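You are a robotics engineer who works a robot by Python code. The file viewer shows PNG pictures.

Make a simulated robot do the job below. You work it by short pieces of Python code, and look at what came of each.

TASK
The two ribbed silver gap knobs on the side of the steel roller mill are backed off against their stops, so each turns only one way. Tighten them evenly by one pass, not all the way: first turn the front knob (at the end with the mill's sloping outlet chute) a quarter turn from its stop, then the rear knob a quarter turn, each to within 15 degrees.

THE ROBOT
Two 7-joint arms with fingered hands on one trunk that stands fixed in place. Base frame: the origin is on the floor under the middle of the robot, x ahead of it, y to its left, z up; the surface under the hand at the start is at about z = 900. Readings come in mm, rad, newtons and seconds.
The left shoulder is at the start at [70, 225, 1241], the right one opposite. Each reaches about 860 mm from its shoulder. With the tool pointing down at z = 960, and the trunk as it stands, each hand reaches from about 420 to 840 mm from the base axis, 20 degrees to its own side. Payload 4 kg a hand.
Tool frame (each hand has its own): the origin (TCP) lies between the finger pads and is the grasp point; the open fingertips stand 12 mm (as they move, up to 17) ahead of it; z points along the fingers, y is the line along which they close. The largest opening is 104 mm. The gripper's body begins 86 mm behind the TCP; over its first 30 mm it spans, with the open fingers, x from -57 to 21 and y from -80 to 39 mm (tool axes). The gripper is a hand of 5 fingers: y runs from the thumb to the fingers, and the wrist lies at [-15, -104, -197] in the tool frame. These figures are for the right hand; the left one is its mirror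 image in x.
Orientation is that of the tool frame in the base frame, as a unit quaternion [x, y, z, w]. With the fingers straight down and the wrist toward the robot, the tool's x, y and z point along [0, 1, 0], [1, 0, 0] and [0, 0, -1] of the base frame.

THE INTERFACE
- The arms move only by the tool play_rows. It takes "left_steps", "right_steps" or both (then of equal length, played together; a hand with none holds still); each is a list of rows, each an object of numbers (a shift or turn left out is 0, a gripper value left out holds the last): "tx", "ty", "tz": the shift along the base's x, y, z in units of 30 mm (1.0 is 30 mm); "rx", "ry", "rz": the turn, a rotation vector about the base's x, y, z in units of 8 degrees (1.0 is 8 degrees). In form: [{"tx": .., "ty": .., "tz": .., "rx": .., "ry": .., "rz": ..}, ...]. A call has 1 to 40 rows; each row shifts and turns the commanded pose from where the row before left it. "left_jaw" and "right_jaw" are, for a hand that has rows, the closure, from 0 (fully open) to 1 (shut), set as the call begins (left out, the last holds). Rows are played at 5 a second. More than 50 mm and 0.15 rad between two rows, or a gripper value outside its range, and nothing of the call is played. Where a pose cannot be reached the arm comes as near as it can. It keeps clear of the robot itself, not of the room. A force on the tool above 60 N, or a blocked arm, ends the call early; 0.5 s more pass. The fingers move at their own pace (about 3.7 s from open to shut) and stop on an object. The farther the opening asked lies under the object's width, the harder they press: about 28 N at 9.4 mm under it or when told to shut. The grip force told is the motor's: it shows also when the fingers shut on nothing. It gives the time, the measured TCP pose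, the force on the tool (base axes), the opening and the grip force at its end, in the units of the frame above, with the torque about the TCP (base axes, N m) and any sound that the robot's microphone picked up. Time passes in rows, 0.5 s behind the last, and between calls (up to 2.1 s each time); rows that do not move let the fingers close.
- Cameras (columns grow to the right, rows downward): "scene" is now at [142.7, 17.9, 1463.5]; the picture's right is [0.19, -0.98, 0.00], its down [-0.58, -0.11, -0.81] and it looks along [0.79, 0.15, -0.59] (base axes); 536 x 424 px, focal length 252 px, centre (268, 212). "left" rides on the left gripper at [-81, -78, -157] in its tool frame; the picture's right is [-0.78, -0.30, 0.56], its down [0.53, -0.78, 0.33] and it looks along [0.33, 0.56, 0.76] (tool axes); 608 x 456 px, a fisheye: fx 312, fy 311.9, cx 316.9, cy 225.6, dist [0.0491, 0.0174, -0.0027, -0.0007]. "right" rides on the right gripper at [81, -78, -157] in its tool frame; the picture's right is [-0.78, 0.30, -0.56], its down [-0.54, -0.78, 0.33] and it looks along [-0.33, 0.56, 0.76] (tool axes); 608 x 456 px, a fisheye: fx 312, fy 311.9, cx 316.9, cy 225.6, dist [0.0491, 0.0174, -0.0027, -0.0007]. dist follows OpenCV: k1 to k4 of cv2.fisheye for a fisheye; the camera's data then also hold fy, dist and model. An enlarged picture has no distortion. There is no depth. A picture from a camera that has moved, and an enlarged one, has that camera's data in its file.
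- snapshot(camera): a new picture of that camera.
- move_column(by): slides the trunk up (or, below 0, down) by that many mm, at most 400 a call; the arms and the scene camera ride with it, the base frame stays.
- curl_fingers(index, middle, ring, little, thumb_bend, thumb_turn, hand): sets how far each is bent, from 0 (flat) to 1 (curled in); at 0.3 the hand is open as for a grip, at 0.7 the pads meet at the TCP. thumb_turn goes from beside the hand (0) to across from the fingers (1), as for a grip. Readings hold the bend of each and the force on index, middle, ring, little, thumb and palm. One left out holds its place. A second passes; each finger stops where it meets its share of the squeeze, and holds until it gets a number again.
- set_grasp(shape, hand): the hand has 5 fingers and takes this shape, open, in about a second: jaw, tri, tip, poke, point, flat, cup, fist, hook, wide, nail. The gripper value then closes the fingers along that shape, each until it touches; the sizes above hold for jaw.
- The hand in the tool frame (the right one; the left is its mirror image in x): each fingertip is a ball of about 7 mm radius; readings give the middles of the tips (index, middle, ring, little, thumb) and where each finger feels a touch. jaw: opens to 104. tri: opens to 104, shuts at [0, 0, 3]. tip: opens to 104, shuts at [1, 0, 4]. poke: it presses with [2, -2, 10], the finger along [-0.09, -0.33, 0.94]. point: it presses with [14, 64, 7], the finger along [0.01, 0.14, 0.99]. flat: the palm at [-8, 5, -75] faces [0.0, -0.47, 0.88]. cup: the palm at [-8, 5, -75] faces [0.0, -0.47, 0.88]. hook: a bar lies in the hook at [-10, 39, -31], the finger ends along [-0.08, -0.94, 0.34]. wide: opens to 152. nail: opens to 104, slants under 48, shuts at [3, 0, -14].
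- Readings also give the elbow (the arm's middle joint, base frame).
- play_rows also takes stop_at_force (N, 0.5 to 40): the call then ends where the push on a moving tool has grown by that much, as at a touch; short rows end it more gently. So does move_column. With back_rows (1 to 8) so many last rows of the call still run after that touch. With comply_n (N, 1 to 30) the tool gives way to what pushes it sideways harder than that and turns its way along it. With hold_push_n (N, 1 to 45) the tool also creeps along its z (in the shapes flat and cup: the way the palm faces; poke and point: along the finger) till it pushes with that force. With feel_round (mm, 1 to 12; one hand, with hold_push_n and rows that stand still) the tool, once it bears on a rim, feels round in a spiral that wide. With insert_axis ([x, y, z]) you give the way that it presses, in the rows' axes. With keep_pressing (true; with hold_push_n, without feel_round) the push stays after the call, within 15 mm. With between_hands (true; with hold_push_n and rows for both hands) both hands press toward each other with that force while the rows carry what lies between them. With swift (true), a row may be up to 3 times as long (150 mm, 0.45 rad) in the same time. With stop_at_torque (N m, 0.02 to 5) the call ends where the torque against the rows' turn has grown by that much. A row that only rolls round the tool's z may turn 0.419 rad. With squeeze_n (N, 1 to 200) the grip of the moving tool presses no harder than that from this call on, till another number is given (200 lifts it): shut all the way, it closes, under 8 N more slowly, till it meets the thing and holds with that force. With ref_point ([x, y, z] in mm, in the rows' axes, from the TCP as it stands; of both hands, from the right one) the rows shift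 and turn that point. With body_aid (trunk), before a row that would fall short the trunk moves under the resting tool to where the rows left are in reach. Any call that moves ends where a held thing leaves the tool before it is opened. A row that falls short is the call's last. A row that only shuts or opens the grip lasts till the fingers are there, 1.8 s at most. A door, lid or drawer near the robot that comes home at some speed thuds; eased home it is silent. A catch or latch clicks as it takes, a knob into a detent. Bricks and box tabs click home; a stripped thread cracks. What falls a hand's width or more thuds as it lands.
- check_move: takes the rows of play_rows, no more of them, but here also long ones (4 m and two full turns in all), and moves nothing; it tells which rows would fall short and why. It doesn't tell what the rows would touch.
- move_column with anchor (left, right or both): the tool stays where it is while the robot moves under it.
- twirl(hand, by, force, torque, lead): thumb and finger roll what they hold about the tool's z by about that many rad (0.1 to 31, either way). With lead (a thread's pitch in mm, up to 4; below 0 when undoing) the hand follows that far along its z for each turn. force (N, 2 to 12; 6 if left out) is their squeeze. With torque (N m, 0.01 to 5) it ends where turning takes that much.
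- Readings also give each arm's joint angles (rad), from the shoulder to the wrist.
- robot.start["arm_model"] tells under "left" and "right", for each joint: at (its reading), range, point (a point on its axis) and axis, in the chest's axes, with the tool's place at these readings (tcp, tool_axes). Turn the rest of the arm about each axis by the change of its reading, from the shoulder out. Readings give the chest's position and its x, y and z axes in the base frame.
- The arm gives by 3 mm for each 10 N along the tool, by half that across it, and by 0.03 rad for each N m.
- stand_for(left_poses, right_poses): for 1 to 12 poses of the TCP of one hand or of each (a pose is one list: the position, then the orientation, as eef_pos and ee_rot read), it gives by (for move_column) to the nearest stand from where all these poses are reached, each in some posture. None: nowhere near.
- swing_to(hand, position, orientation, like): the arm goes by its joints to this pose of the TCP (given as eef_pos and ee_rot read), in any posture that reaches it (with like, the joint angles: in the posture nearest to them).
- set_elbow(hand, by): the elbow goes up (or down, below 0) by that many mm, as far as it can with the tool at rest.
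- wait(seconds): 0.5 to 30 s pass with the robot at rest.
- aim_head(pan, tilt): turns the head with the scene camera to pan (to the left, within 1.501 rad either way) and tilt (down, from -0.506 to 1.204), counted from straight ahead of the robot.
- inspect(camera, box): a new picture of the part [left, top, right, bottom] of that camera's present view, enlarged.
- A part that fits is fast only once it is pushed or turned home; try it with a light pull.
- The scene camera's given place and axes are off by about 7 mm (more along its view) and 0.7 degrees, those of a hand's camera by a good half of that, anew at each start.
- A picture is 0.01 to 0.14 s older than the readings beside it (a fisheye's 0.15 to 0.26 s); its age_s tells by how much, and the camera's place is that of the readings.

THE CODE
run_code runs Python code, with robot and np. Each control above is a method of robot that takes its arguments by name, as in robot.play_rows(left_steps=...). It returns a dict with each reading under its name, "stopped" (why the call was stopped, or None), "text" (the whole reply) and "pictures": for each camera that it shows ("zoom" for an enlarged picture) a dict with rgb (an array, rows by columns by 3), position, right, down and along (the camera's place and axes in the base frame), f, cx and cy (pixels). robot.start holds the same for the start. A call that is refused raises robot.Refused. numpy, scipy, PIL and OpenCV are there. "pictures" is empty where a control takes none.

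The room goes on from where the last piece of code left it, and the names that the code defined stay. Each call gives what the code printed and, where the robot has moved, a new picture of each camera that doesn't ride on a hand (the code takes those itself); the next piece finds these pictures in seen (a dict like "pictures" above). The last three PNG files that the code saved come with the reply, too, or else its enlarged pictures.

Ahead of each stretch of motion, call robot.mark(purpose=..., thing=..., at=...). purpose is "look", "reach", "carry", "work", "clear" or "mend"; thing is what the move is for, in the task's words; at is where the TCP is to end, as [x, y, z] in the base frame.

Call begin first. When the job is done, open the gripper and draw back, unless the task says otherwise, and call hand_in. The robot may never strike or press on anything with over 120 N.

Request:
begin()

```text
The code runs in /workdir/runs/start0.
time_s: 0.0
left_eef_pos: [450.3, 391.6, 1170.0]
left_ee_rot: [0.707, 0.707, 0.0, 0.0]
left_ft_force: [-0.9, 0.6, -0.4]
left_moment: [0.01, 0.01, -0.01]
left_grip_width: 103.7
left_gripper_force: 0.1
left_shape: jaw
left_bend: [0.3, 0.3, 0.3, 0.3, 0.3, 0.97]
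left_finger forces: [0.1, 0.0, 0.0, 0.0, 0.0, 0.0]
left_fingertips: [[-5.7, 57.6, 2.7], [11.1, 59.4, 4.1], [28.2, 59.4, -0.1], [42.5, 56.4, -18.6], [0.5, -58.8, 2.4]]
left_joint angles: [0.635, 1.29, -0.031, 2.1, 1.306, -1.677, 0.518]
left_elbow: [142.6, 540.3, 1179.0]
right_eef_pos: [516.9, -33.6, 1196.2]
right_ee_rot: [0.707, 0.707, 0.001, -0.001]
right_ft_force: [-0.6, -0.6, 0.0]
right_moment: [0.01, 0.02, 0.0]
right_grip_width: 103.6
right_gripper_force: 0.1
right_shape: jaw
right_bend: [0.3, 0.3, 0.3, 0.3, 0.3, 0.97]
right_finger forces: [0.1, 0.0, 0.1, 0.0, 0.0, 0.0]
right_fingertips: [[5.7, 58.0, 3.5], [-11.3, 58.5, 4.2], [-27.4, 59.4, 1.0], [-42.7, 57.1, -18.6], [0.3, -60.2, 1.2]]
right_joint angles: [1.829, 0.438, -1.384, 1.862, -1.902, 1.682, -1.768]
right_elbow: [367.5, -346.2, 1323.6]
trunk travel left (down, up): [-736.0, 204.0]
chest position: [0.2, 0.2, 1241.1]
chest axes: [[1.0, 0.0, -0.0002], [0.0, 1.0, -0.0001], [0.0002, 0.0001, 1.0]]
head pan, tilt: [0.188, 0.63]
at 0 s; pictures: scene
```

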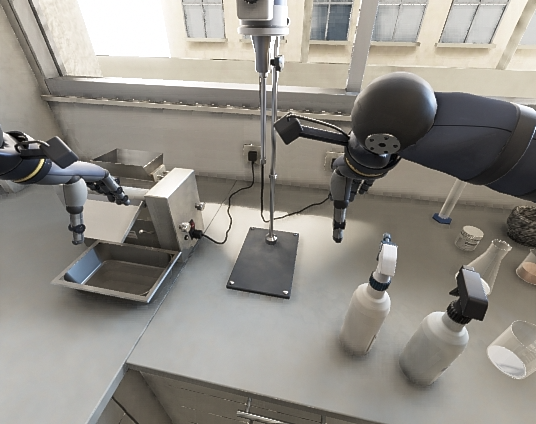

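```python
from PIL import Image
import json
def save(p,name,scale=1):
    im=Image.fromarray(np.asarray(p['rgb']).astype(np.uint8))
    if scale!=1: im=im.resize((int(im.width*scale),int(im.height*scale)),Image.LANCZOS)
    im.save(name)
def meta(p): return {k:(np.round(v,4).tolist() if not isinstance(v,str) else v) for k,v in p.items() if k!='rgb'}
print(robot.start.keys())
z=robot.inspect(camera='scene',box=[40,130,250,310]); p=z['pictures']['zoom']; save(p,'a.png'); print(meta(p),p['rgb'].shape); Z0=p
z=robot.inspect(camera='scene',box=[155,180,235,260]); p=z['pictures']['zoom']; save(p,'b.png'); print(meta(p)); Z1=p
z=robot.snapshot(camera='left'); p=z['pictures']['left']; save(p,'c.png',1.5); print(meta(p)); L0=p
print(meta(robot.start['pictures']['scene']))
print(robot.start['arm_model'])
```

```text
dict_keys(['stopped', 'text', 'time_s', 'left_eef_pos', 'left_ee_rot', 'left_ft_force', 'left_moment', 'left_grip_width', 'left_gripper_force', 'left_shape', 'left_bend', 'left_finger forces', 'left_fingertips', 'left_joint angles', 'left_elbow', 'right_eef_pos', 'right_ee_rot', 'right_ft_force', 'right_moment', 'right_grip_width', 'right_gripper_force', 'right_shape', 'right_bend', 'right_finger forces', 'right_fingertips', 'right_joint angles', 'right_elbow', 'trunk travel left (down, up)', 'chest position', 'chest axes', 'head pan, tilt', 'pictures', 'arm_model'])
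{'position': [142.7, 17.9, 1463.5], 'right': [0.1871, -0.9823, 0.0001], 'down': [-0.5786, -0.1103, -0.8081], 'along': [0.7939, 0.1511, -0.589], 'f': 594.0, 'cx': 557.7, 'cy': 193.2, 'age_s': 0.023} (424, 536, 3)
{'position': [142.7, 17.9, 1463.5], 'right': [0.1871, -0.9823, 0.0001], 'down': [-0.5786, -0.1103, -0.8081], 'along': [0.7939, 0.1511, -0.589], 'f': 1336.4, 'cx': 654.9, 'cy': 169.6, 'age_s': 0.023}
{'position': [372.2, 310.9, 1327.7], 'right': [-0.2949, -0.7764, -0.5569], 'down': [-0.7776, 0.5337, -0.3323], 'along': [0.5553, 0.3351, -0.7611], 'f': 312.0, 'cx': 316.9, 'cy': 225.6, 'fy': 311.9, 'dist': [0.0491, 0.0174, -0.0027, -0.0007], 'model': 'fisheye', 'age_s': 0.194}
{'position': [142.7, 17.9, 1463.5], 'right': [0.1871, -0.9823, 0.0001], 'down': [-0.5786, -0.1103, -0.8081], 'along': [0.7939, 0.1511, -0.589], 'f': 252.2, 'cx': 268.0, 'cy': 212.0, 'age_s': 0.023}
{'left': {'at': [0.63478, 1.2891, -0.03072, 2.09981, 1.30551, -1.67656, 0.51906], 'range': [[-1.15192, 2.96706], [-0.40143, 2.56563], [-2.56563, 2.56563], [0.03491, 2.51327], [-2.86234, 2.86234], [-2.00713, 2.00713], [-3.00197, 3.00197]], 'point': [[69.8, 154.8, 0.1], [69.8, 224.8, 0.1], [86.1, 319.9, -22.0], [140.6, 541.6, -62.3], [213.9, 509.3, -0.5], [346.0, 405.5, 126.8], [379.1, 405.6, 82.9]], 'axis': [[0.0, -1.0, -0.0001], [0.8051, -0.0001, 0.5931], [-0.1649, -0.9606, 0.2237], [0.5447, -0.2777, -0.7913], [-0.6266, 0.4923, -0.6041], [-0.3951, -0.8689, -0.2983], [-0.6018, -0.0005, 0.7986]], 'slides': [False, False, False, False, False, False, False], 'tcp': [450.5, 390.6, -70.4], 'tool_axes': [[-0.0013, 1.0, -0.0003], [1.0, 0.0013, 0.0], [0.0, -0.0003, -1.0]]}, 'right': {'at': [1.8298, 0.43773, -1.3844, 1.86157, -1.90241, 1.68232, -1.76767], 'range': [[-1.15192, 2.96706], [-0.40143, 2.56563], [-2.56563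, 2.56563], [0.03491, 2.51327], [-2.86234, 2.86234], [-2.00713, 2.00713], [-3.00197, 3.00197]], 'point': [[69.8, -155.2, 0.1], [69.8, -225.2, 0.0], [156.5, -267.2, 23.0], [365.8, -347.3, 82.4], [393.4, -253.7, 109.0], [412.3, -48.3, 152.8], [445.4, -48.3, 108.9]], 'axis': [[0.0, -1.0, -0.0001], [0.2564, 0.0001, -0.9666], [0.8754, -0.424, 0.2321], [-0.3278, -0.1679, 0.9297], [0.0892, 0.9742, 0.2074], [-0.7826, 0.1974, -0.5905], [0.6024, 0.0006, -0.7982]], 'slides': [False, False, False, False, False, False, False], 'tcp': [516.9, -33.1, -44.4], 'tool_axes': [[0.0011, 1.0, 0.0015], [1.0, -0.0011, 0.0007], [0.0007, 0.0015, -1.0]]}}
at 0 s; pictures: a.png, b.png, c.png
```

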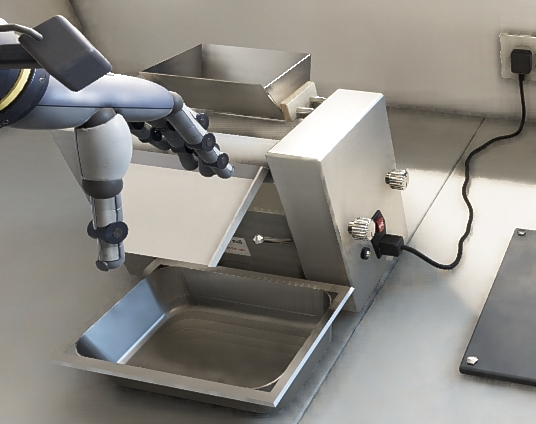

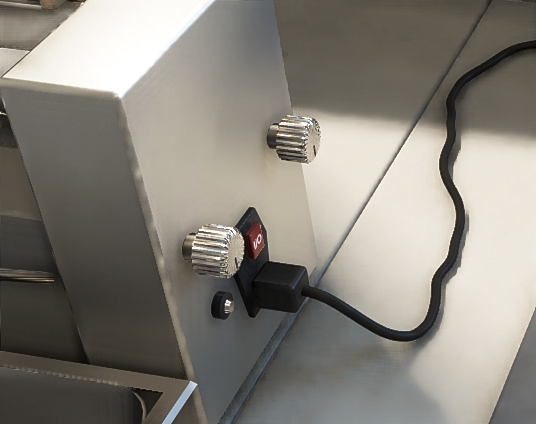

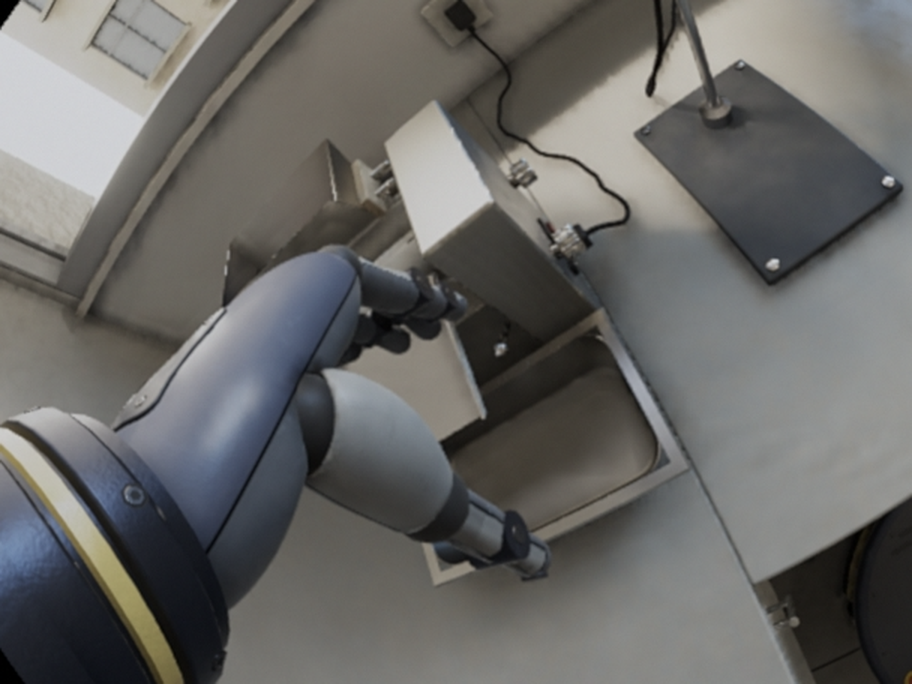

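```python
z=robot.snapshot(camera='right'); p=z['pictures']['right']; save(p,'a.png',1.5); print(meta(p)); R0=p
z=robot.inspect(camera='left',box=[320,90,420,190]); p=z['pictures']['zoom']; save(p,'b.png',1.5); print(meta(p),p['rgb'].shape); LZ=p
save(robot.start['pictures']['scene'],'c.png',2); S0=robot.start['pictures']['scene']
```

```text
{'position': [439.0, 47.3, 1352.9], 'right': [0.2947, -0.7768, 0.5565], 'down': [-0.7779, -0.5333, -0.3324], 'along': [0.555, -0.3349, -0.7614], 'f': 312.0, 'cx': 316.9, 'cy': 225.6, 'fy': 311.9, 'dist': [0.0491, 0.0174, -0.0027, -0.0007], 'model': 'fisheye', 'age_s': 0.208}
{'position': [372.2, 310.9, 1327.7], 'right': [-0.2949, -0.7764, -0.5569], 'down': [-0.7776, 0.5337, -0.3323], 'along': [0.5553, 0.3351, -0.7611], 'f': 1688.4, 'cx': -9.2, 'cy': 800.9, 'age_s': 0.194} (608, 608, 3)
at 0 s; pictures: a.png, b.png, c.png
```

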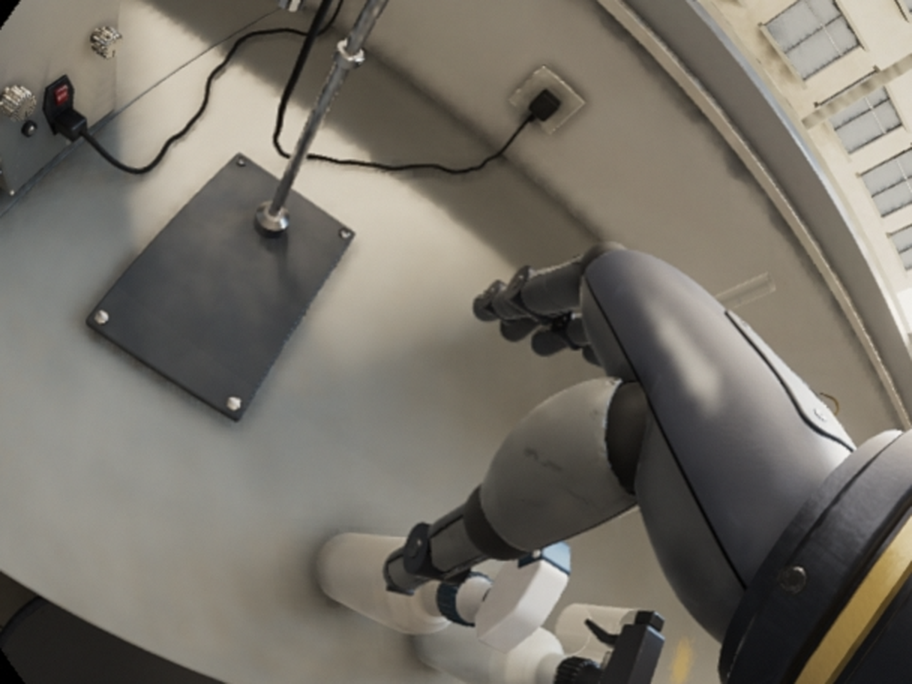

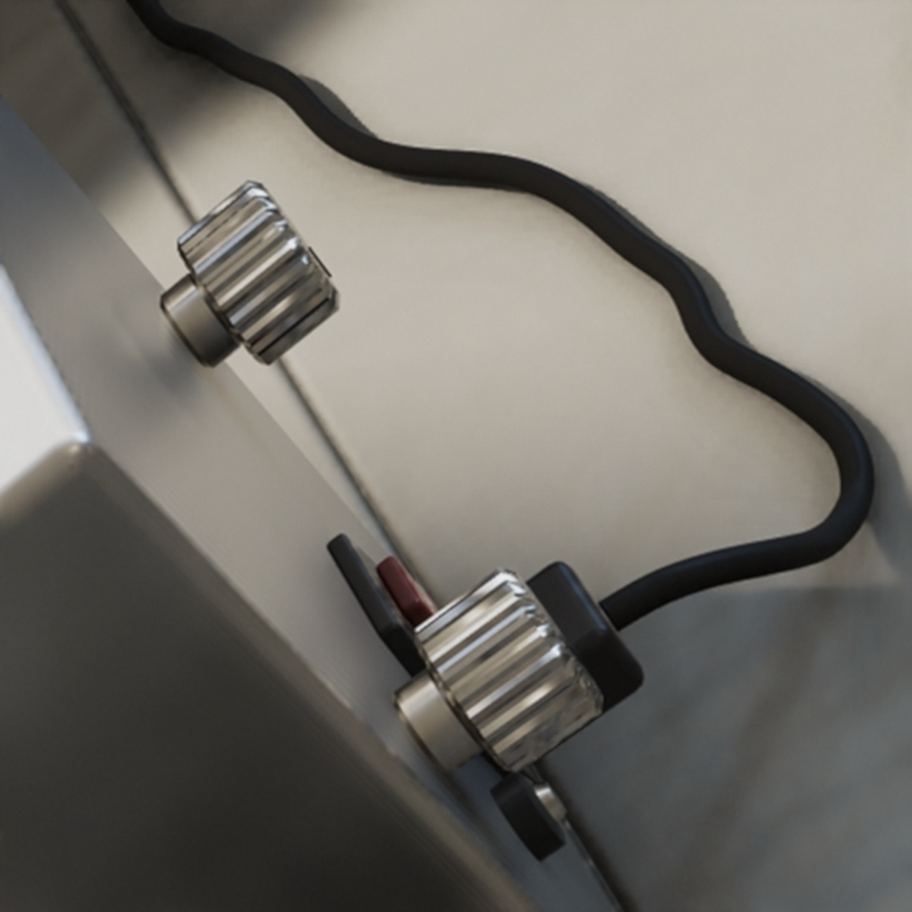

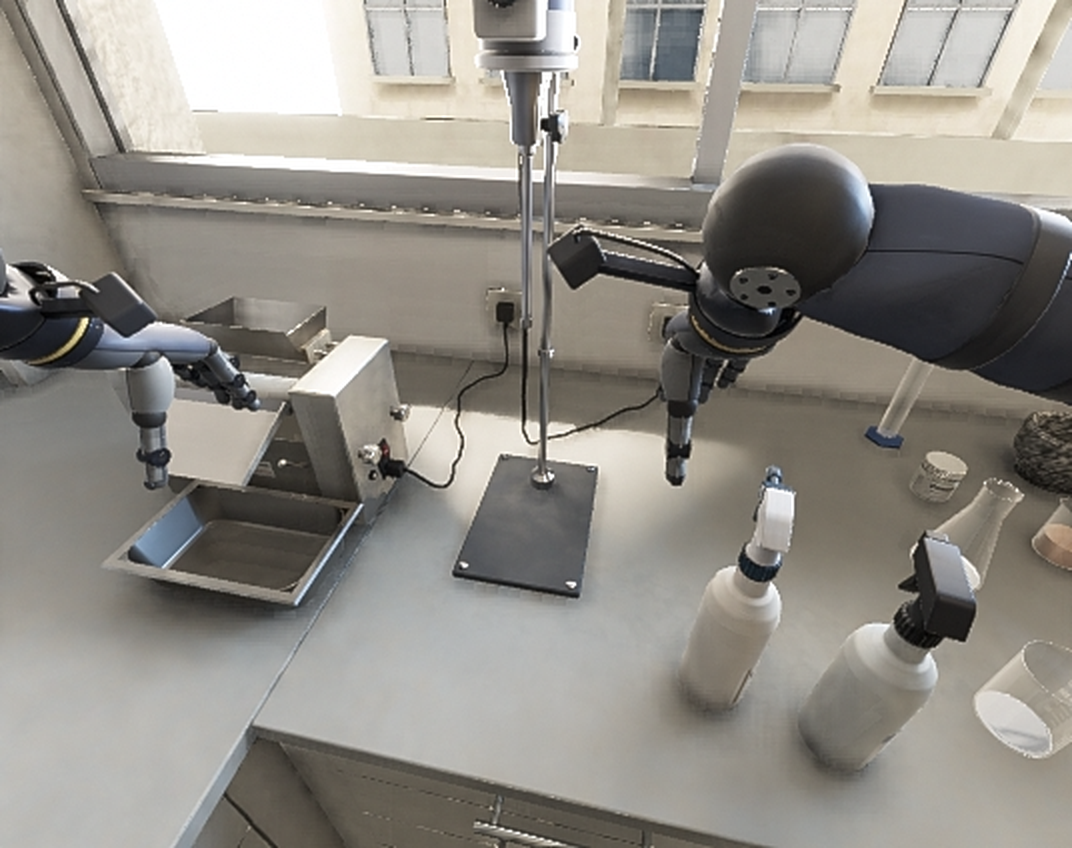

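```python
z=robot.inspect(camera='right',box=[0,5,100,105]); p=z['pictures']['zoom']; save(p,'a.png',1.5); print(meta(p),p['rgb'].shape); RZ=p
z=robot.inspect(camera='scene',box=[170,212,206,240]); p=z['pictures']['zoom']; save(p,'b.png',1.5); print(meta(p),p['rgb'].shape); SF=p
z=robot.inspect(camera='scene',box=[182,192,218,220]); p=z['pictures']['zoom']; save(p,'c.png',1.5); print(meta(p),p['rgb'].shape); SR=p
```

```text
{'position': [439.0, 47.3, 1352.9], 'right': [0.2947, -0.7768, 0.5565], 'down': [-0.7779, -0.5333, -0.3324], 'along': [0.555, -0.3349, -0.7614], 'f': 363.2, 'cx': 778.7, 'cy': 778.7, 'age_s': 0.208} (608, 608, 3)
{'position': [142.7, 17.9, 1463.5], 'right': [0.1871, -0.9823, 0.0001], 'down': [-0.5786, -0.1103, -0.8081], 'along': [0.7939, 0.1511, -0.589], 'f': 3754.3, 'cx': 1459.1, 'cy': 3.6, 'age_s': 0.023} (424, 536, 3)
{'position': [142.7, 17.9, 1463.5], 'right': [0.1871, -0.9823, 0.0001], 'down': [-0.5786, -0.1103, -0.8081], 'along': [0.7939, 0.1511, -0.589], 'f': 3754.3, 'cx': 1280.4, 'cy': 301.3, 'age_s': 0.023} (424, 536, 3)
at 0 s; pictures: a.png, b.png, c.png
```

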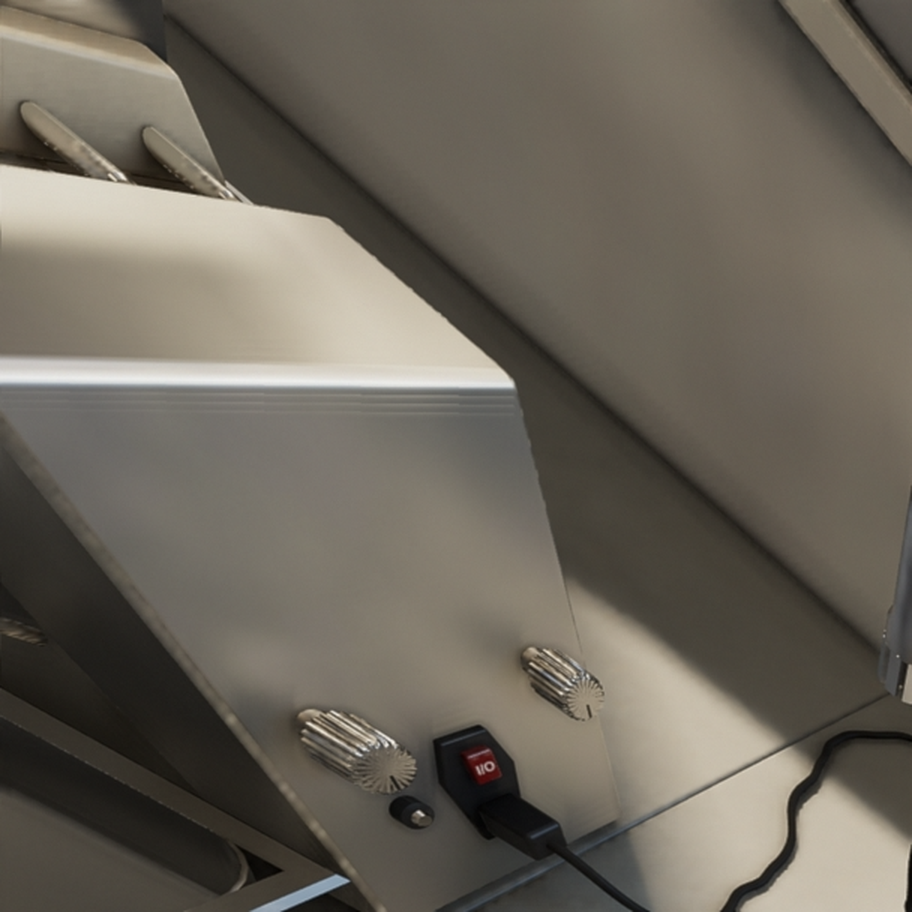

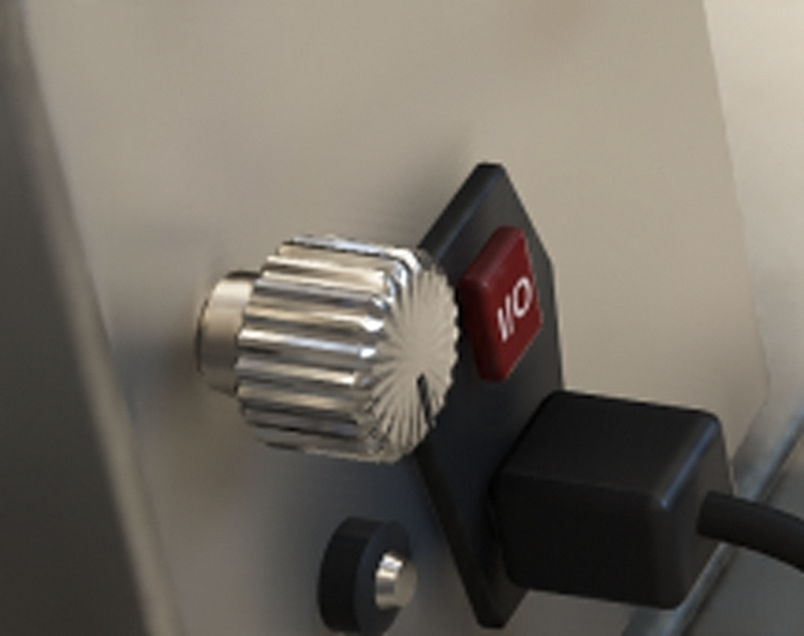

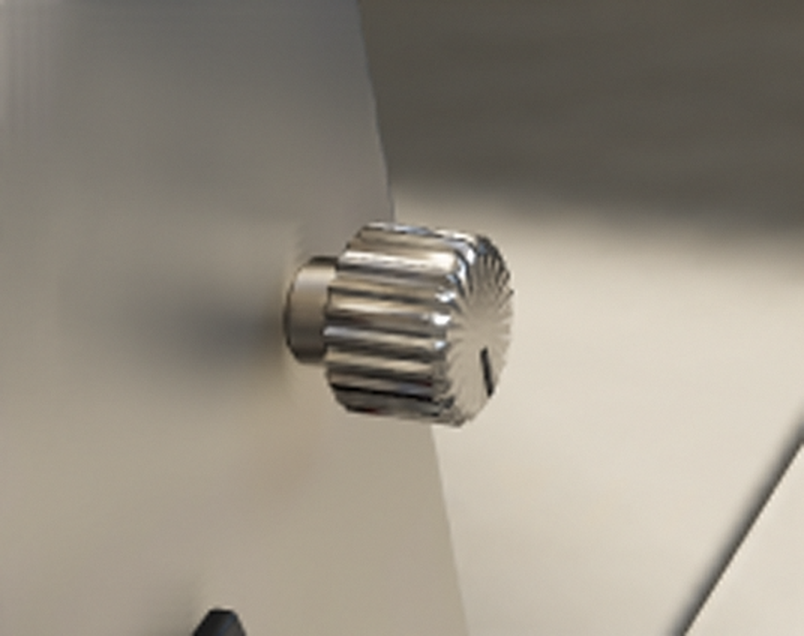

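```python
import cv2
from scipy.spatial.transform import Rotation as Rot
def ray(p,u,v,s=1):
    # s: display scale
    u=(u+0.5)/s-0.5; v=(v+0.5)/s-0.5
    if p.get('model')=='fisheye':
        K=np.array([[p['f'],0,p['cx']],[0,p['fy'],p['cy']],[0,0,1.]])
        x,y=cv2.fisheye.undistortPoints(np.array([[[u,v]]],float),K,np.array(p['dist'],float))[0,0]
    else:
        x=(u-p['cx'])/p['f']; y=(v-p['cy'])/p['f']
    d=x*np.array(p['right'])+y*np.array(p['down'])+np.array(p['along'])
    return np.array(p['position'],float),d/np.linalg.norm(d)
def proj(p,X,s=1):
    d=np.array(X,float)-np.array(p['position'])
    c=np.array([d@np.array(p['right']),d@np.array(p['down']),d@np.array(p['along'])])
    if p.get('model')=='fisheye':
        r=np.hypot(c[0],c[1]); th=np.arctan2(r,c[2]); k=p['dist']
        td=th*(1+k[0]*th**2+k[1]*th**4+k[2]*th**6+k[3]*th**8)
        uv=np.array([p['cx']+p['f']*td*c[0]/r,p['cy']+p['fy']*td*c[1]/r])
    else: uv=np.array([p['cx']+p['f']*c[0]/c[2],p['cy']+p['f']*c[1]/c[2]])
    return (uv+0.5)*s-0.5
def tri(*rs):
    A=np.zeros((3,3));b=np.zeros(3)
    for o,d in rs:
        M=np.eye(3)-np.outer(d,d);A+=M;b+=M@o
    X=np.linalg.solve(A,b)
    return np.round(X,1),[round(float(np.linalg.norm(np.cross(X-o,d))),1) for o,d in rs]
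def onz(r,z): o,d=r; return np.round(o+d*(z-o[2])/d[2],1)
print('front face',tri(ray(SF,413,357,1.5),ray(RZ,386,769,1.5),ray(LZ,562,636,1.5)))
print('front face',tri(ray(SF,413,357,1.5),ray(RZ,386,769,1.5)),tri(ray(RZ,386,769,1.5),ray(LZ,562,636,1.5)))
print('rear face',tri(ray(SR,479,330,1.5),ray(RZ,584,698,1.5),ray(LZ,299,241,1.5)))
print('rear face',tri(ray(SR,479,330,1.5),ray(RZ,584,698,1.5)),tri(ray(RZ,584,698,1.5),ray(LZ,299,241,1.5)))
print('top front corner',tri(ray(Z1,121,97),ray(LZ,82,445,1.5)))
print('top rear corner',tri(ray(Z0,383,95),ray(L0,436,100,1.5),ray(RZ,514,380,1.5)))
print('plug exit',tri(ray(SF,708,514,1.5),ray(LZ,610,615,1.5),ray(RZ,553,843,1.5)))
for n,a,b,c in [('scr FL',(464,565),(773,264),(101,317)),('scr FR',(571,585),(889,181),(234,403)),('scr BL',(507,458),(646,130),(241,161)),('scr BR',(591,469),(740,65),(345,233)),('pole',(543,476),(716,110),(272,217))]:
    print(n,tri(ray(S0,*a,2),ray(L0,*b,1.5),ray(R0,*c,1.5)),tri(ray(L0,*b,1.5),ray(R0,*c,1.5)))
print('collar',tri(ray(S0,546,353,2),ray(R0,350,53,1.5)))
print('bottle1 base',onz(ray(S0,715,685,2),900),'bottle2',onz(ray(S0,840,740,2),900))
print('bottle1 top',tri(ray(S0,776,495,2),ray(R0,548,570,1.5)))
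print('table edge',onz(ray(S0,255,727,2),900),onz(ray(S0,700,845,2),900),onz(ray(S0,170,847,2),900))
print('wall',onz(ray(S0,470,362,2),900),onz(ray(S0,1000,425,2),900))
z=robot.inspect(camera='scene',box=[200,0,340,260]); p=z['pictures']['zoom']; save(p,'a.png',2); print(meta(p),p['rgb'].shape); SP=p
z=robot.inspect(camera='right',box=[150,0,280,130]); p=z['pictures']['zoom']; save(p,'b.png',1.5); RP=p
z=robot.inspect(camera='left',box=[400,0,520,100]); p=z['pictures']['zoom']; save(p,'c.png',1.5); LP=p
```

```text
front face (array([ 606.8,  323.5, 1039.2]), [3.8, 2.5, 1.5])
front face (array([ 601. ,  316.9, 1046.3]), [2.4, 2.4]) (array([ 605.3,  324.8, 1041. ]), [0.1, 0.1])
rear face (array([ 706. ,  324.1, 1039.1]), [5.1, 3.4, 1.9])
rear face (array([ 691.8,  312.5, 1052.4]), [2.9, 2.9]) (array([ 703.6,  325.9, 1041.3]), [0.2, 0.2])
top front corner (array([ 599.2,  353.2, 1130.1]), [1.5, 1.5])
top rear corner (array([ 734.8,  348.8, 1140.2]), [5.2, 2.4, 3.5])
plug exit (array([658.3, 318.8, 972.3]), [3.8, 1.1, 3.0])
scr FL (array([543.6, 194. , 928.1]), [4.0, 3.3, 3.8]) (array([542. , 195.6, 935.1]), [2.0, 2.0])
scr FR (array([544.8,  51.8, 923.2]), [4.5, 4.9, 3.9]) (array([543. ,  55.9, 934. ]), [2.2, 2.2])
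scr BL (array([770.1, 193.4, 925.1]), [6.7, 2.7, 5.6]) (array([763.4, 196.2, 934.5]), [0.9, 0.9])
scr BR (array([773. ,  50.8, 921.8]), [4.8, 3.8, 4.3]) (array([766.1,  55.3, 931.7]), [1.7, 1.7])
pole (array([725.8, 123.2, 934.6]), [5.2, 2.4, 4.8]) (array([720.3, 126.7, 942.8]), [1.0, 1.0])
collar (array([ 712.2,  118. , 1159.6]), [5.2, 5.2])
bottle1 base [ 457. -124.  900.] bottle2 [ 423.1 -244.2  900. ]
bottle1 top (array([ 481.4, -120.9, 1165.5]), [1.6, 1.6])
table edge [322.4 350.2 900. ] [308.8 -97.8 900. ] [219.8 361.7 900. ]
wall [1112.   357.1  900. ] [1065.1 -700.4  900. ]
{'position': [142.7, 17.9, 1463.5], 'right': [0.1871, -0.9823, 0.0001], 'down': [-0.5786, -0.1103, -0.8081], 'along': [0.7939, 0.1511, -0.589], 'f': 411.2, 'cx': 264.7, 'cy': 345.7, 'age_s': 0.023} (424, 536, 3)
at 0 s; pictures: a.png, b.png, c.png
```

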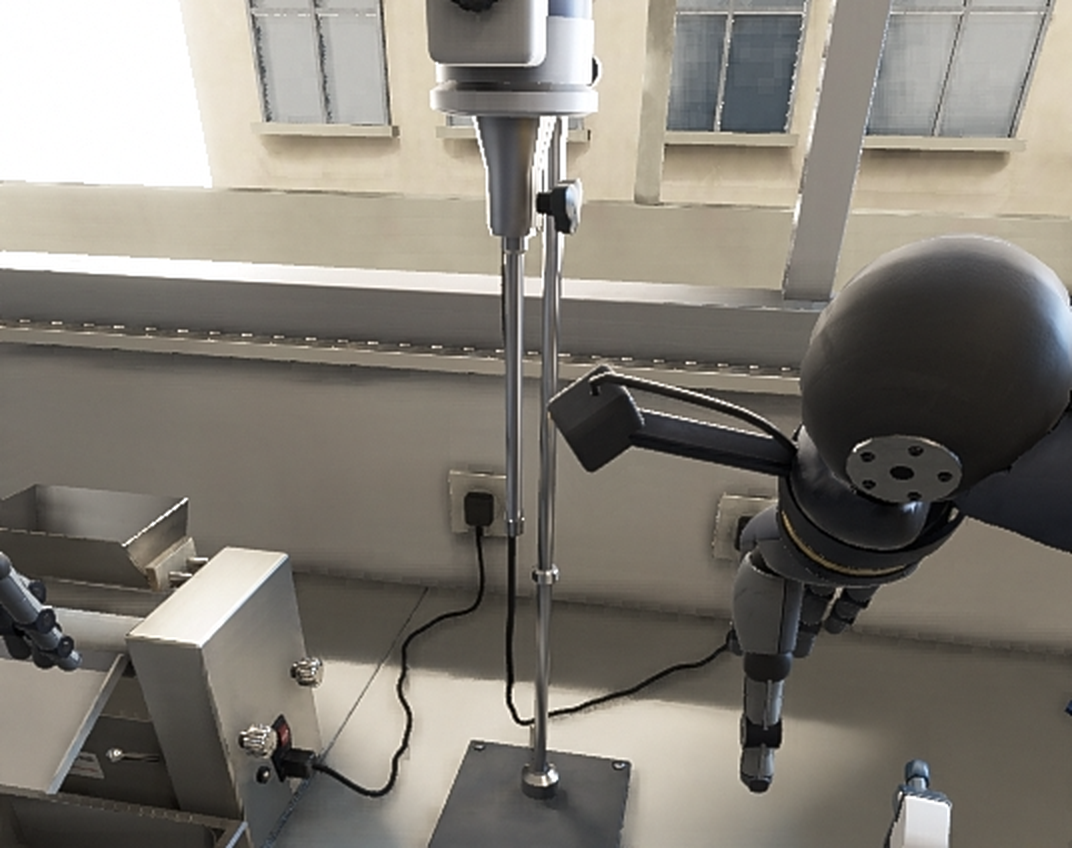

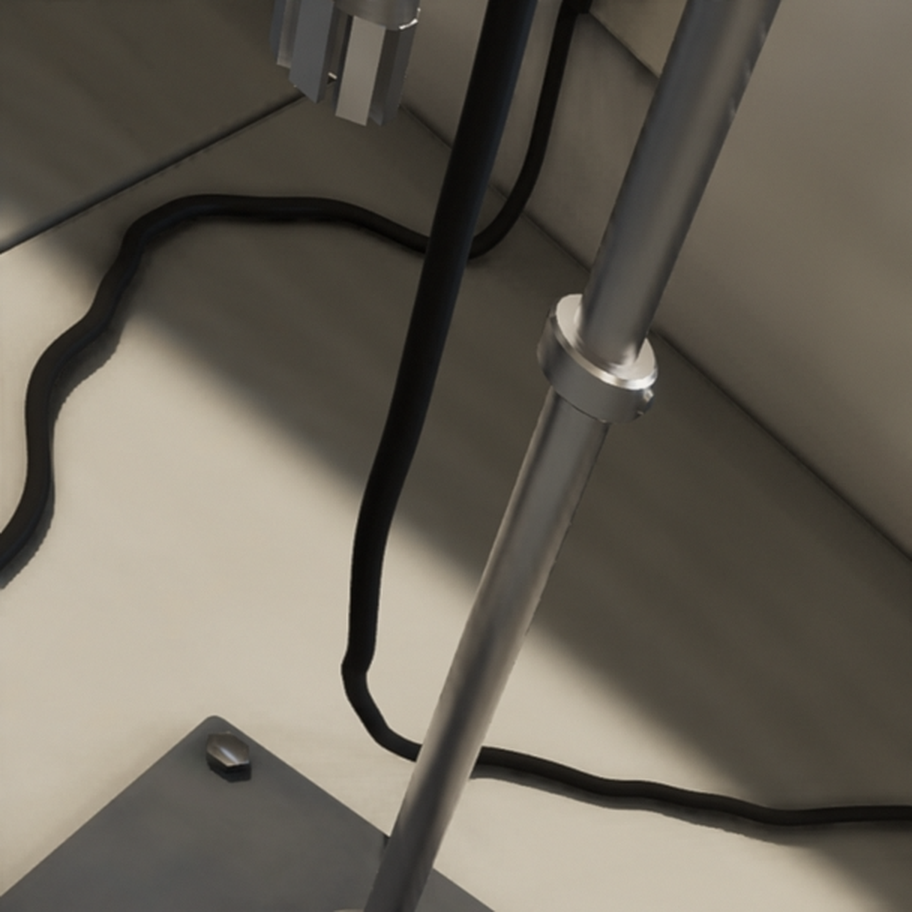

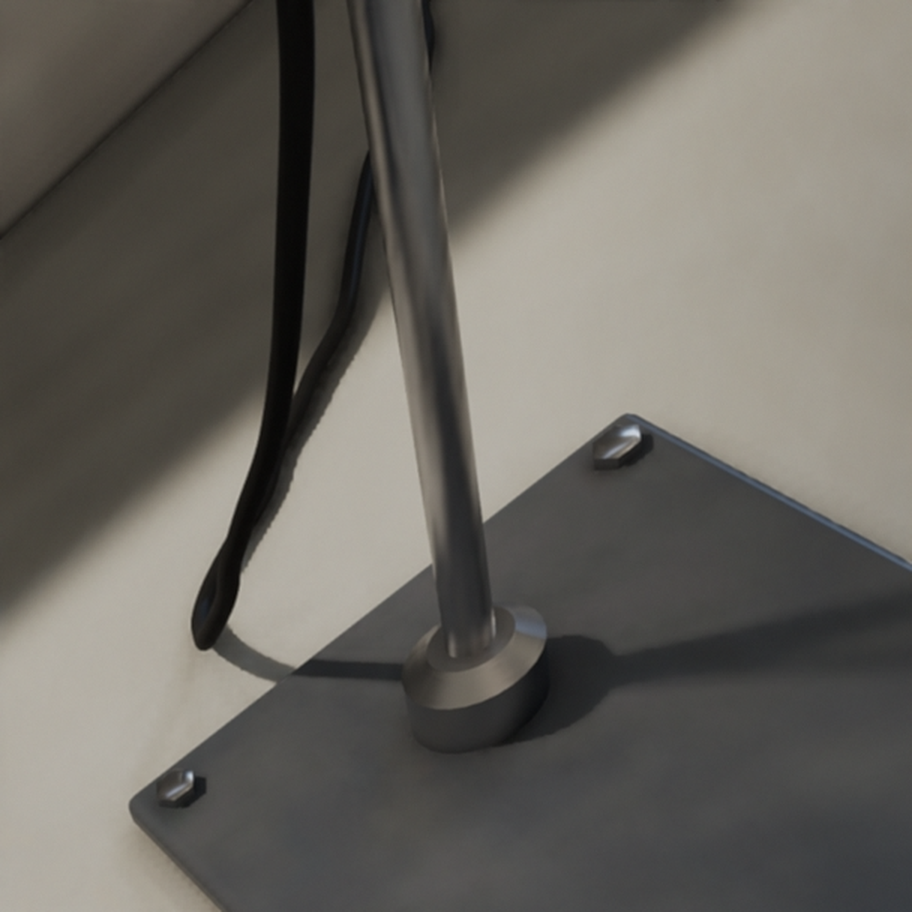

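```python
print('shaft tip',tri(ray(SP,514,533,2),ray(RP,335,100,1.5)))
print('collar',tri(ray(SP,545,575,2),ray(RP,597,358,1.5)))
print('cable low',tri(ray(SP,527,722,2),ray(RP,400,747,1.5)), 'kink',tri(ray(SP,509,684,2),ray(RP,357,667,1.5),ray(LP,205,640,1.5)))
print('switch',tri(ray(SF,513,305,1.5),ray(RZ,485,768,1.5)))
print('button',tri(ray(SF,402,580,1.5),ray(RZ,424,819,1.5),ray(LZ,557,797,1.5)))
print('tray back right',tri(ray(Z0,353,288),ray(L0,603,308,1.5)),'front right',tri(ray(Z0,274,403),ray(L0,689,468,1.5)))
print('mill bottom rear',tri(ray(Z1,318,265),ray(RZ,619,820,1.5)))
print('counter corner',tri(ray(S0,255,727,2),ray(L0,753,582,1.5)))
def Rt(phi,roll,psi=0):
    # left tool frame: z=+y, y=+x, x=+z at zero; phi>0: little-finger side toward the mill
    R0_=np.array([[0,0,1],[1,0,0],[0,1,0]],float).T
    return Rot.from_rotvec([0,np.radians(roll),0])*Rot.from_matrix(R0_)*Rot.from_rotvec([0,-np.radians(phi),0])*Rot.from_rotvec([np.radians(psi),0,0])
for phi,roll in [(0,0),(30,0),(30,-60),(30,30)]:
    R=Rt(phi,roll); print(phi,roll,'wrist',R.apply([15,-104,-197]).round(),'cam',R.apply([-81,-78,-157]).round(),'z',R.apply([0,0,1]).round(2))
def row(dp,dr):
    dp=np.asarray(dp)/30; dr=np.degrees(np.asarray(dr))/8
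    return dict(tx=float(dp[0]),ty=float(dp[1]),tz=float(dp[2]),rx=float(dr[0]),ry=float(dr[1]),rz=float(dr[2]))
P0=np.array(robot.start['left_eef_pos']);Q0=Rot.from_quat(robot.start['left_ee_rot'])
R=Rt(30,-30);dr=(R*Q0.inv()).as_rotvec();print(np.degrees(dr))
r=robot.check_move(left_steps=[row((np.array([606,280,1040])-P0)/10,dr/10)]*10); print(r)
```

```text
shaft tip (array([ 577.2,  111.1, 1256.5]), [1.7, 1.7])
collar (array([ 703. ,  116.4, 1164.4]), [4.7, 4.7])
cable low (array([789.8, 151.1, 948.1]), [7.6, 7.6]) kink (array([781.6, 169.7, 978.3]), [16.3, 3.5, 15.1])
switch (array([ 648.9,  332.3, 1013.5]), [2.4, 2.4])
button (array([619.6, 340.1, 990.6]), [3.5, 2.5, 1.2])
tray back right (array([584.2, 344.6, 966.4]), [0.3, 0.3]) front right (array([426.8, 346.4, 968.4]), [1.0, 1.0])
mill bottom rear (array([720.6, 340. , 936.2]), [3.0, 3.0])
counter corner (array([324.3, 348.2, 900.2]), [2.7, 2.7])
0 0 wrist [-104. -197.   15.] cam [ -78. -157.  -81.] z [0. 1. 0.]
30 0 wrist [-104. -163.  111.] cam [ -78. -176.    8.] z [ 0.    0.87 -0.5 ]
30 -60 wrist [-149. -163.  -34.] cam [ -46. -176.  -63.] z [ 0.43  0.87 -0.25]
30 30 wrist [ -34. -163.  149.] cam [ -63. -176.   46.] z [-0.25  0.87 -0.43]
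[ 58.57151603 -27.18313519  15.69419042]
{'stopped': None, 'text': 'every row is in reach\nleft fingertips at the last pose, as now bent (base frame): [[660.0, 278.0, 1064.0], [654.0, 288.0, 1077.0], [646.0, 293.0, 1092.0], [633.0, 284.0, 1110.0], [556.0, 280.0, 1010.0]]', 'every row is in reach': '', 'left fingertips at the last pose, as now bent (base frame)': [[660.0, 278.0, 1064.0], [654.0, 288.0, 1077.0], [646.0, 293.0, 1092.0], [633.0, 284.0, 1110.0], [556.0, 280.0, 1010.0]], 'pictures': {}}
at 0 s; pictures: scene
```

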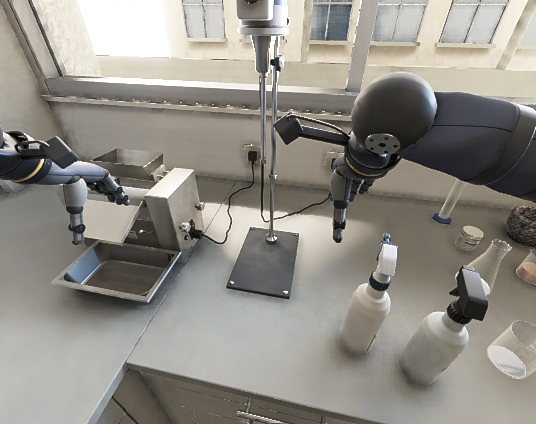

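```python
z=robot.inspect(camera='scene',box=[0,110,150,260]); p=z['pictures']['zoom']; SL=p
from PIL import ImageDraw
def mark_img(p,pts,name,s=2,rad=None,col='red'):
    im=Image.fromarray(np.asarray(p['rgb']).astype(np.uint8)); im=im.resize((int(im.width*s),int(im.height*s)),Image.LANCZOS); d=ImageDraw.Draw(im)
    for i,X in enumerate(pts):
        u,v=proj(p,X,s); d.ellipse([u-1.5,v-1.5,u+1.5,v+1.5],fill=col)
        if rad is not None and rad[i]>0:
            n=np.array(X)-np.array(p['position']); n/=np.linalg.norm(n); e1=np.cross(n,[0.1,0.2,1]);e1/=np.linalg.norm(e1);e2=np.cross(n,e1)
            d.line([tuple(proj(p,np.array(X)+rad[i]*(np.cos(t)*e1+np.sin(t)*e2),s)) for t in np.linspace(0,2*np.pi,40)],fill='lime')
    im.save(name)
st=robot.start
pts=[P0+Q0.apply(t) for t in st['left_fingertips']]+[P0+Q0.apply([-81,-78,-157]),P0+Q0.apply([15,-104,-197]),P0+Q0.apply([15,-71,-153])]
mark_img(SL,pts,'a.png',2,[7]*5+[30,38,38])
z=robot.inspect(camera='scene',box=[260,50,536,260]); p=z['pictures']['zoom']; SRH=p
PR=np.array(st['right_eef_pos']);QR=Rot.from_quat(st['right_ee_rot'])
pts=[PR+QR.apply(t) for t in st['right_fingertips']]+[PR+QR.apply([81,-78,-157]),PR+QR.apply([-15,-104,-197]),PR+QR.apply([-15,-71,-153]),np.array([403,-150,1372])]
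mark_img(SRH,pts,'b.png',2,[7]*5+[30,38,38,40])
mark_img(L0,[P0+Q0.apply(t) for t in st['left_fingertips']],'c.png',2,[7]*5)
```

```text
at 0 s; pictures: a.png, b.png, c.png
```

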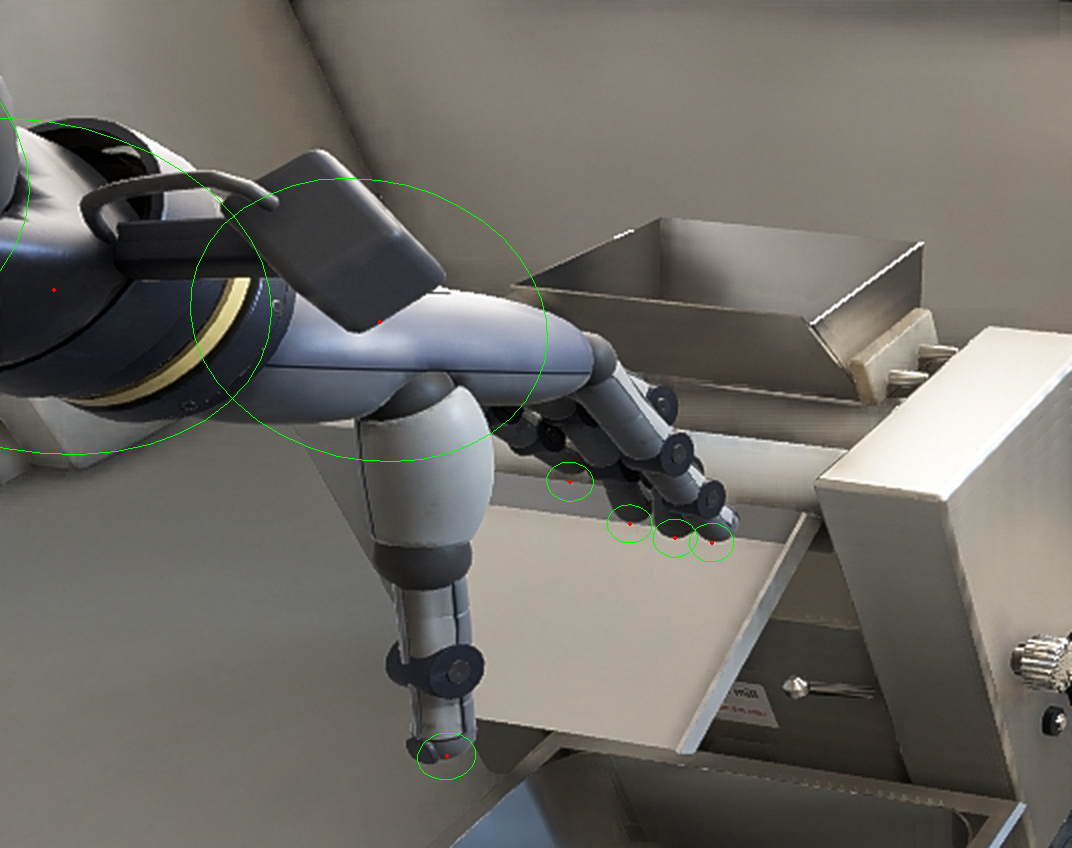

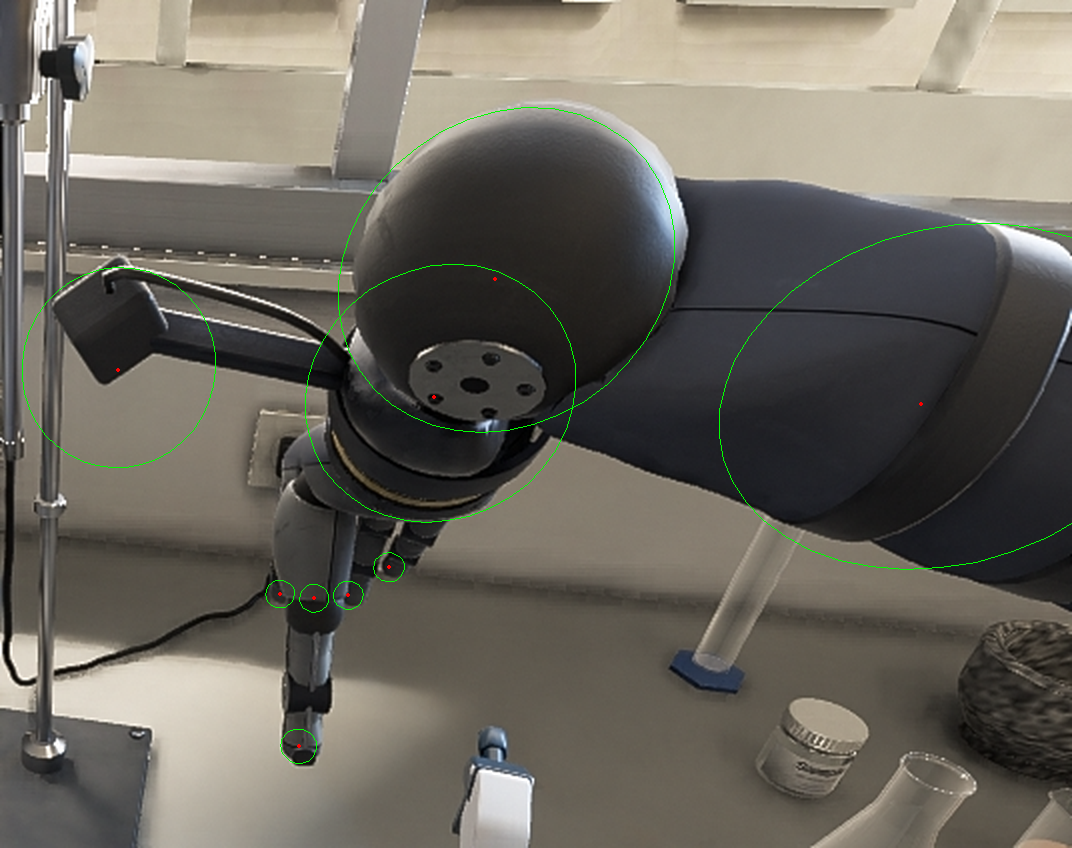

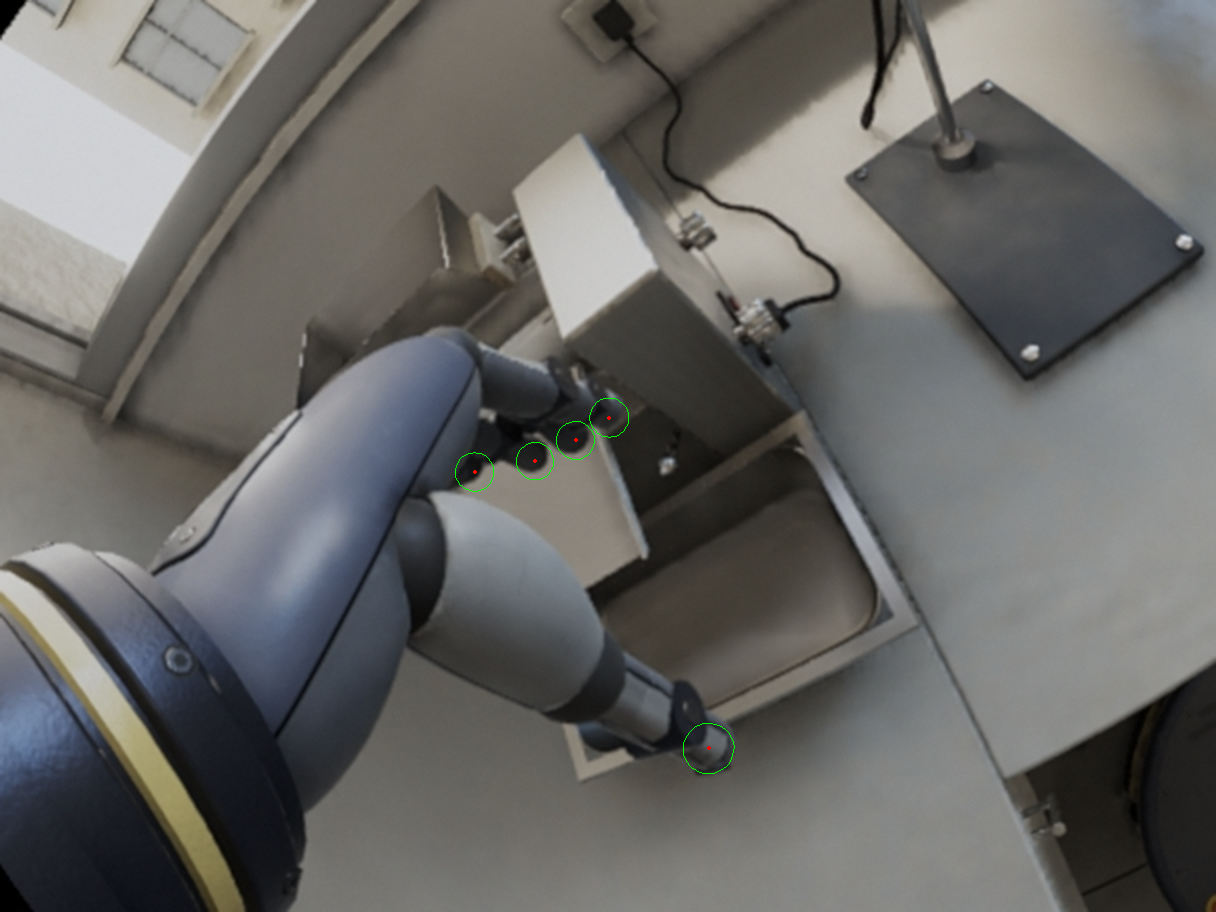

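```python
from scipy.optimize import least_squares
def adj(p,c):
    q=dict(p); M=np.array([p['right'],p['down'],p['along']],float).T
    q['position']=np.array(p['position'])+M@c[:3]; M2=M@Rot.from_rotvec(np.radians(c[3:])).as_matrix()
    q['right'],q['down'],q['along']=M2.T; return q
obs={'F':[(0,SF,413,357,1.5,.3),(2,RZ,386,769,1.5,.3),(1,LZ,562,636,1.5,.5)],
'R':[(0,SR,479,330,1.5,.3),(2,RZ,584,698,1.5,.3),(1,LZ,299,241,1.5,.5)],
'tf':[(0,Z1,121,97,1,.6),(1,LZ,82,445,1.5,1)],
'tr':[(0,Z0,383,95,1,.8),(1,L0,436,100,1.5,1),(2,RZ,514,380,1.5,1)],
'plug':[(0,SF,708,514,1.5,.4),(1,LZ,610,615,1.5,.6),(2,RZ,553,843,1.5,.6)],
'btn':[(0,SF,402,580,1.5,.4),(2,RZ,424,819,1.5,.5),(1,LZ,557,797,1.5,.6)],
'tip':[(0,SP,514,533,2,1),(2,RP,335,100,1.5,2)],
'collar':[(0,SP,545,575,2,.6),(2,RP,597,358,1.5,.8)],
'trb':[(0,Z0,353,288,1,.6),(1,L0,603,308,1.5,1.2)],'trf':[(0,Z0,274,403,1,.6),(1,L0,689,468,1.5,1.2)],
'cc':[(0,S0,255,727,2,1),(1,L0,753,582,1.5,1.2)]}
for n,a,b,c in [('FL',(464,565),(773,264),(101,317)),('FR',(571,585),(889,181),(234,403)),('BL',(507,458),(646,130),(241,161)),('BR',(591,469),(740,65),(345,233)),('pole',(543,476),(716,110),(272,217))]:
    obs[n]=[(0,S0,*a,2,.7),(1,L0,*b,1.5,.8),(2,R0,*c,1.5,.8)]
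names=list(obs)
X0=np.array([tri(*[ray(o[1],o[2],o[3],o[4]) for o in obs[n]])[0] for n in names])
lt=[P0+Q0.apply(t) for t in [[-6,59,3],[11,59,4],[28,60,0],[43,57,-19],[0,-60,2]]]
rt=[PR+QR.apply(t) for t in [[6,59,3],[-11,59,4],[-28,60,0],[-43,57,-19],[0,-60,2]]]
known=[(lt[4],0,SL,443,742,2,2),(lt[0],0,SL,715,522,2,1.5),(lt[1],0,SL,675,518,2,1.5),(rt[4],0,SRH,304,748,2,1.5),(lt[4],1,L0,711,748,2,2),(lt[0],1,L0,605,412,2,2),(lt[1],1,L0,571,433,2,2),(rt[4],2,R0,402,573,1.5,2.5),(rt[0],2,R0,487,307,1.5,2)]
def ang(p,X,u,v,s):
    o,d=ray(p,u,v,s); w=X-o; w=w/np.linalg.norm(w); return np.cross(d,w)*280
def res(x):
    C=x[:18].reshape(3,6);X=dict(zip(names,x[18:].reshape(-1,3)));r=[]
    r+=list(C[0]/[4,4,7,.45,.45,.45])+list(C[1]/[2.3,2.3,4,.25,.25,.25])+list(C[2]/[2.3,2.3,4,.25,.25,.25])
    for n in names:
        for ci,p,u,v,s,sg in obs[n]: r+=list(ang(adj(p,C[ci]),X[n],u,v,s)/sg)
    for Xk,ci,p,u,v,s,sg in known: r+=list(ang(adj(p,C[ci]),Xk,u,v,s)/sg)
    r+=[(X['F'][2]-X['R'][2])/.5]+[(X[k][2]-X['FL'][2])/.5 for k in('FR','BL','BR')]+list((X['pole'][:2]-X['collar'][:2])/1.)
    return np.array(r)
sol=least_squares(res,np.r_[np.zeros(18),X0.ravel()],loss='soft_l1')
CAL=sol.x[:18].reshape(3,6);XB=dict(zip(names,sol.x[18:].reshape(-1,3)))
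print(CAL.round(2),sol.cost)
for n in names: print(n,XB[n].round(1))
```

```text
[[ 0.03  2.62  2.92  0.16 -0.15 -0.89]
 [ 0.78  1.15  0.58 -0.1   0.02  0.26]
 [ 3.41  0.35  7.35 -0.14  0.21 -0.21]] 9.46979773925961
F [ 614.2  325.6 1026.7]
R [ 715.8  326.7 1026.8]
tf [ 597.3  353.7 1127. ]
tr [ 744.6  352.1 1130.9]
plug [666.8 320.7 958.4]
btn [627.8 342.9 976. ]
tip [ 607.9  118.7 1236.6]
collar [ 731.6  120.5 1145.4]
trb [585.3 345.8 959.5]
trf [427.2 347.5 959.2]
cc [323.4 348.7 890. ]
FL [548.4 191.9 916.5]
FR [548.3  47.9 916.5]
BL [776.6 192.  916.5]
BR [777.1  47.8 916.5]
pole [731.5 120.6 926.6]
at 0 s; pictures: none, as the robot has not moved
```

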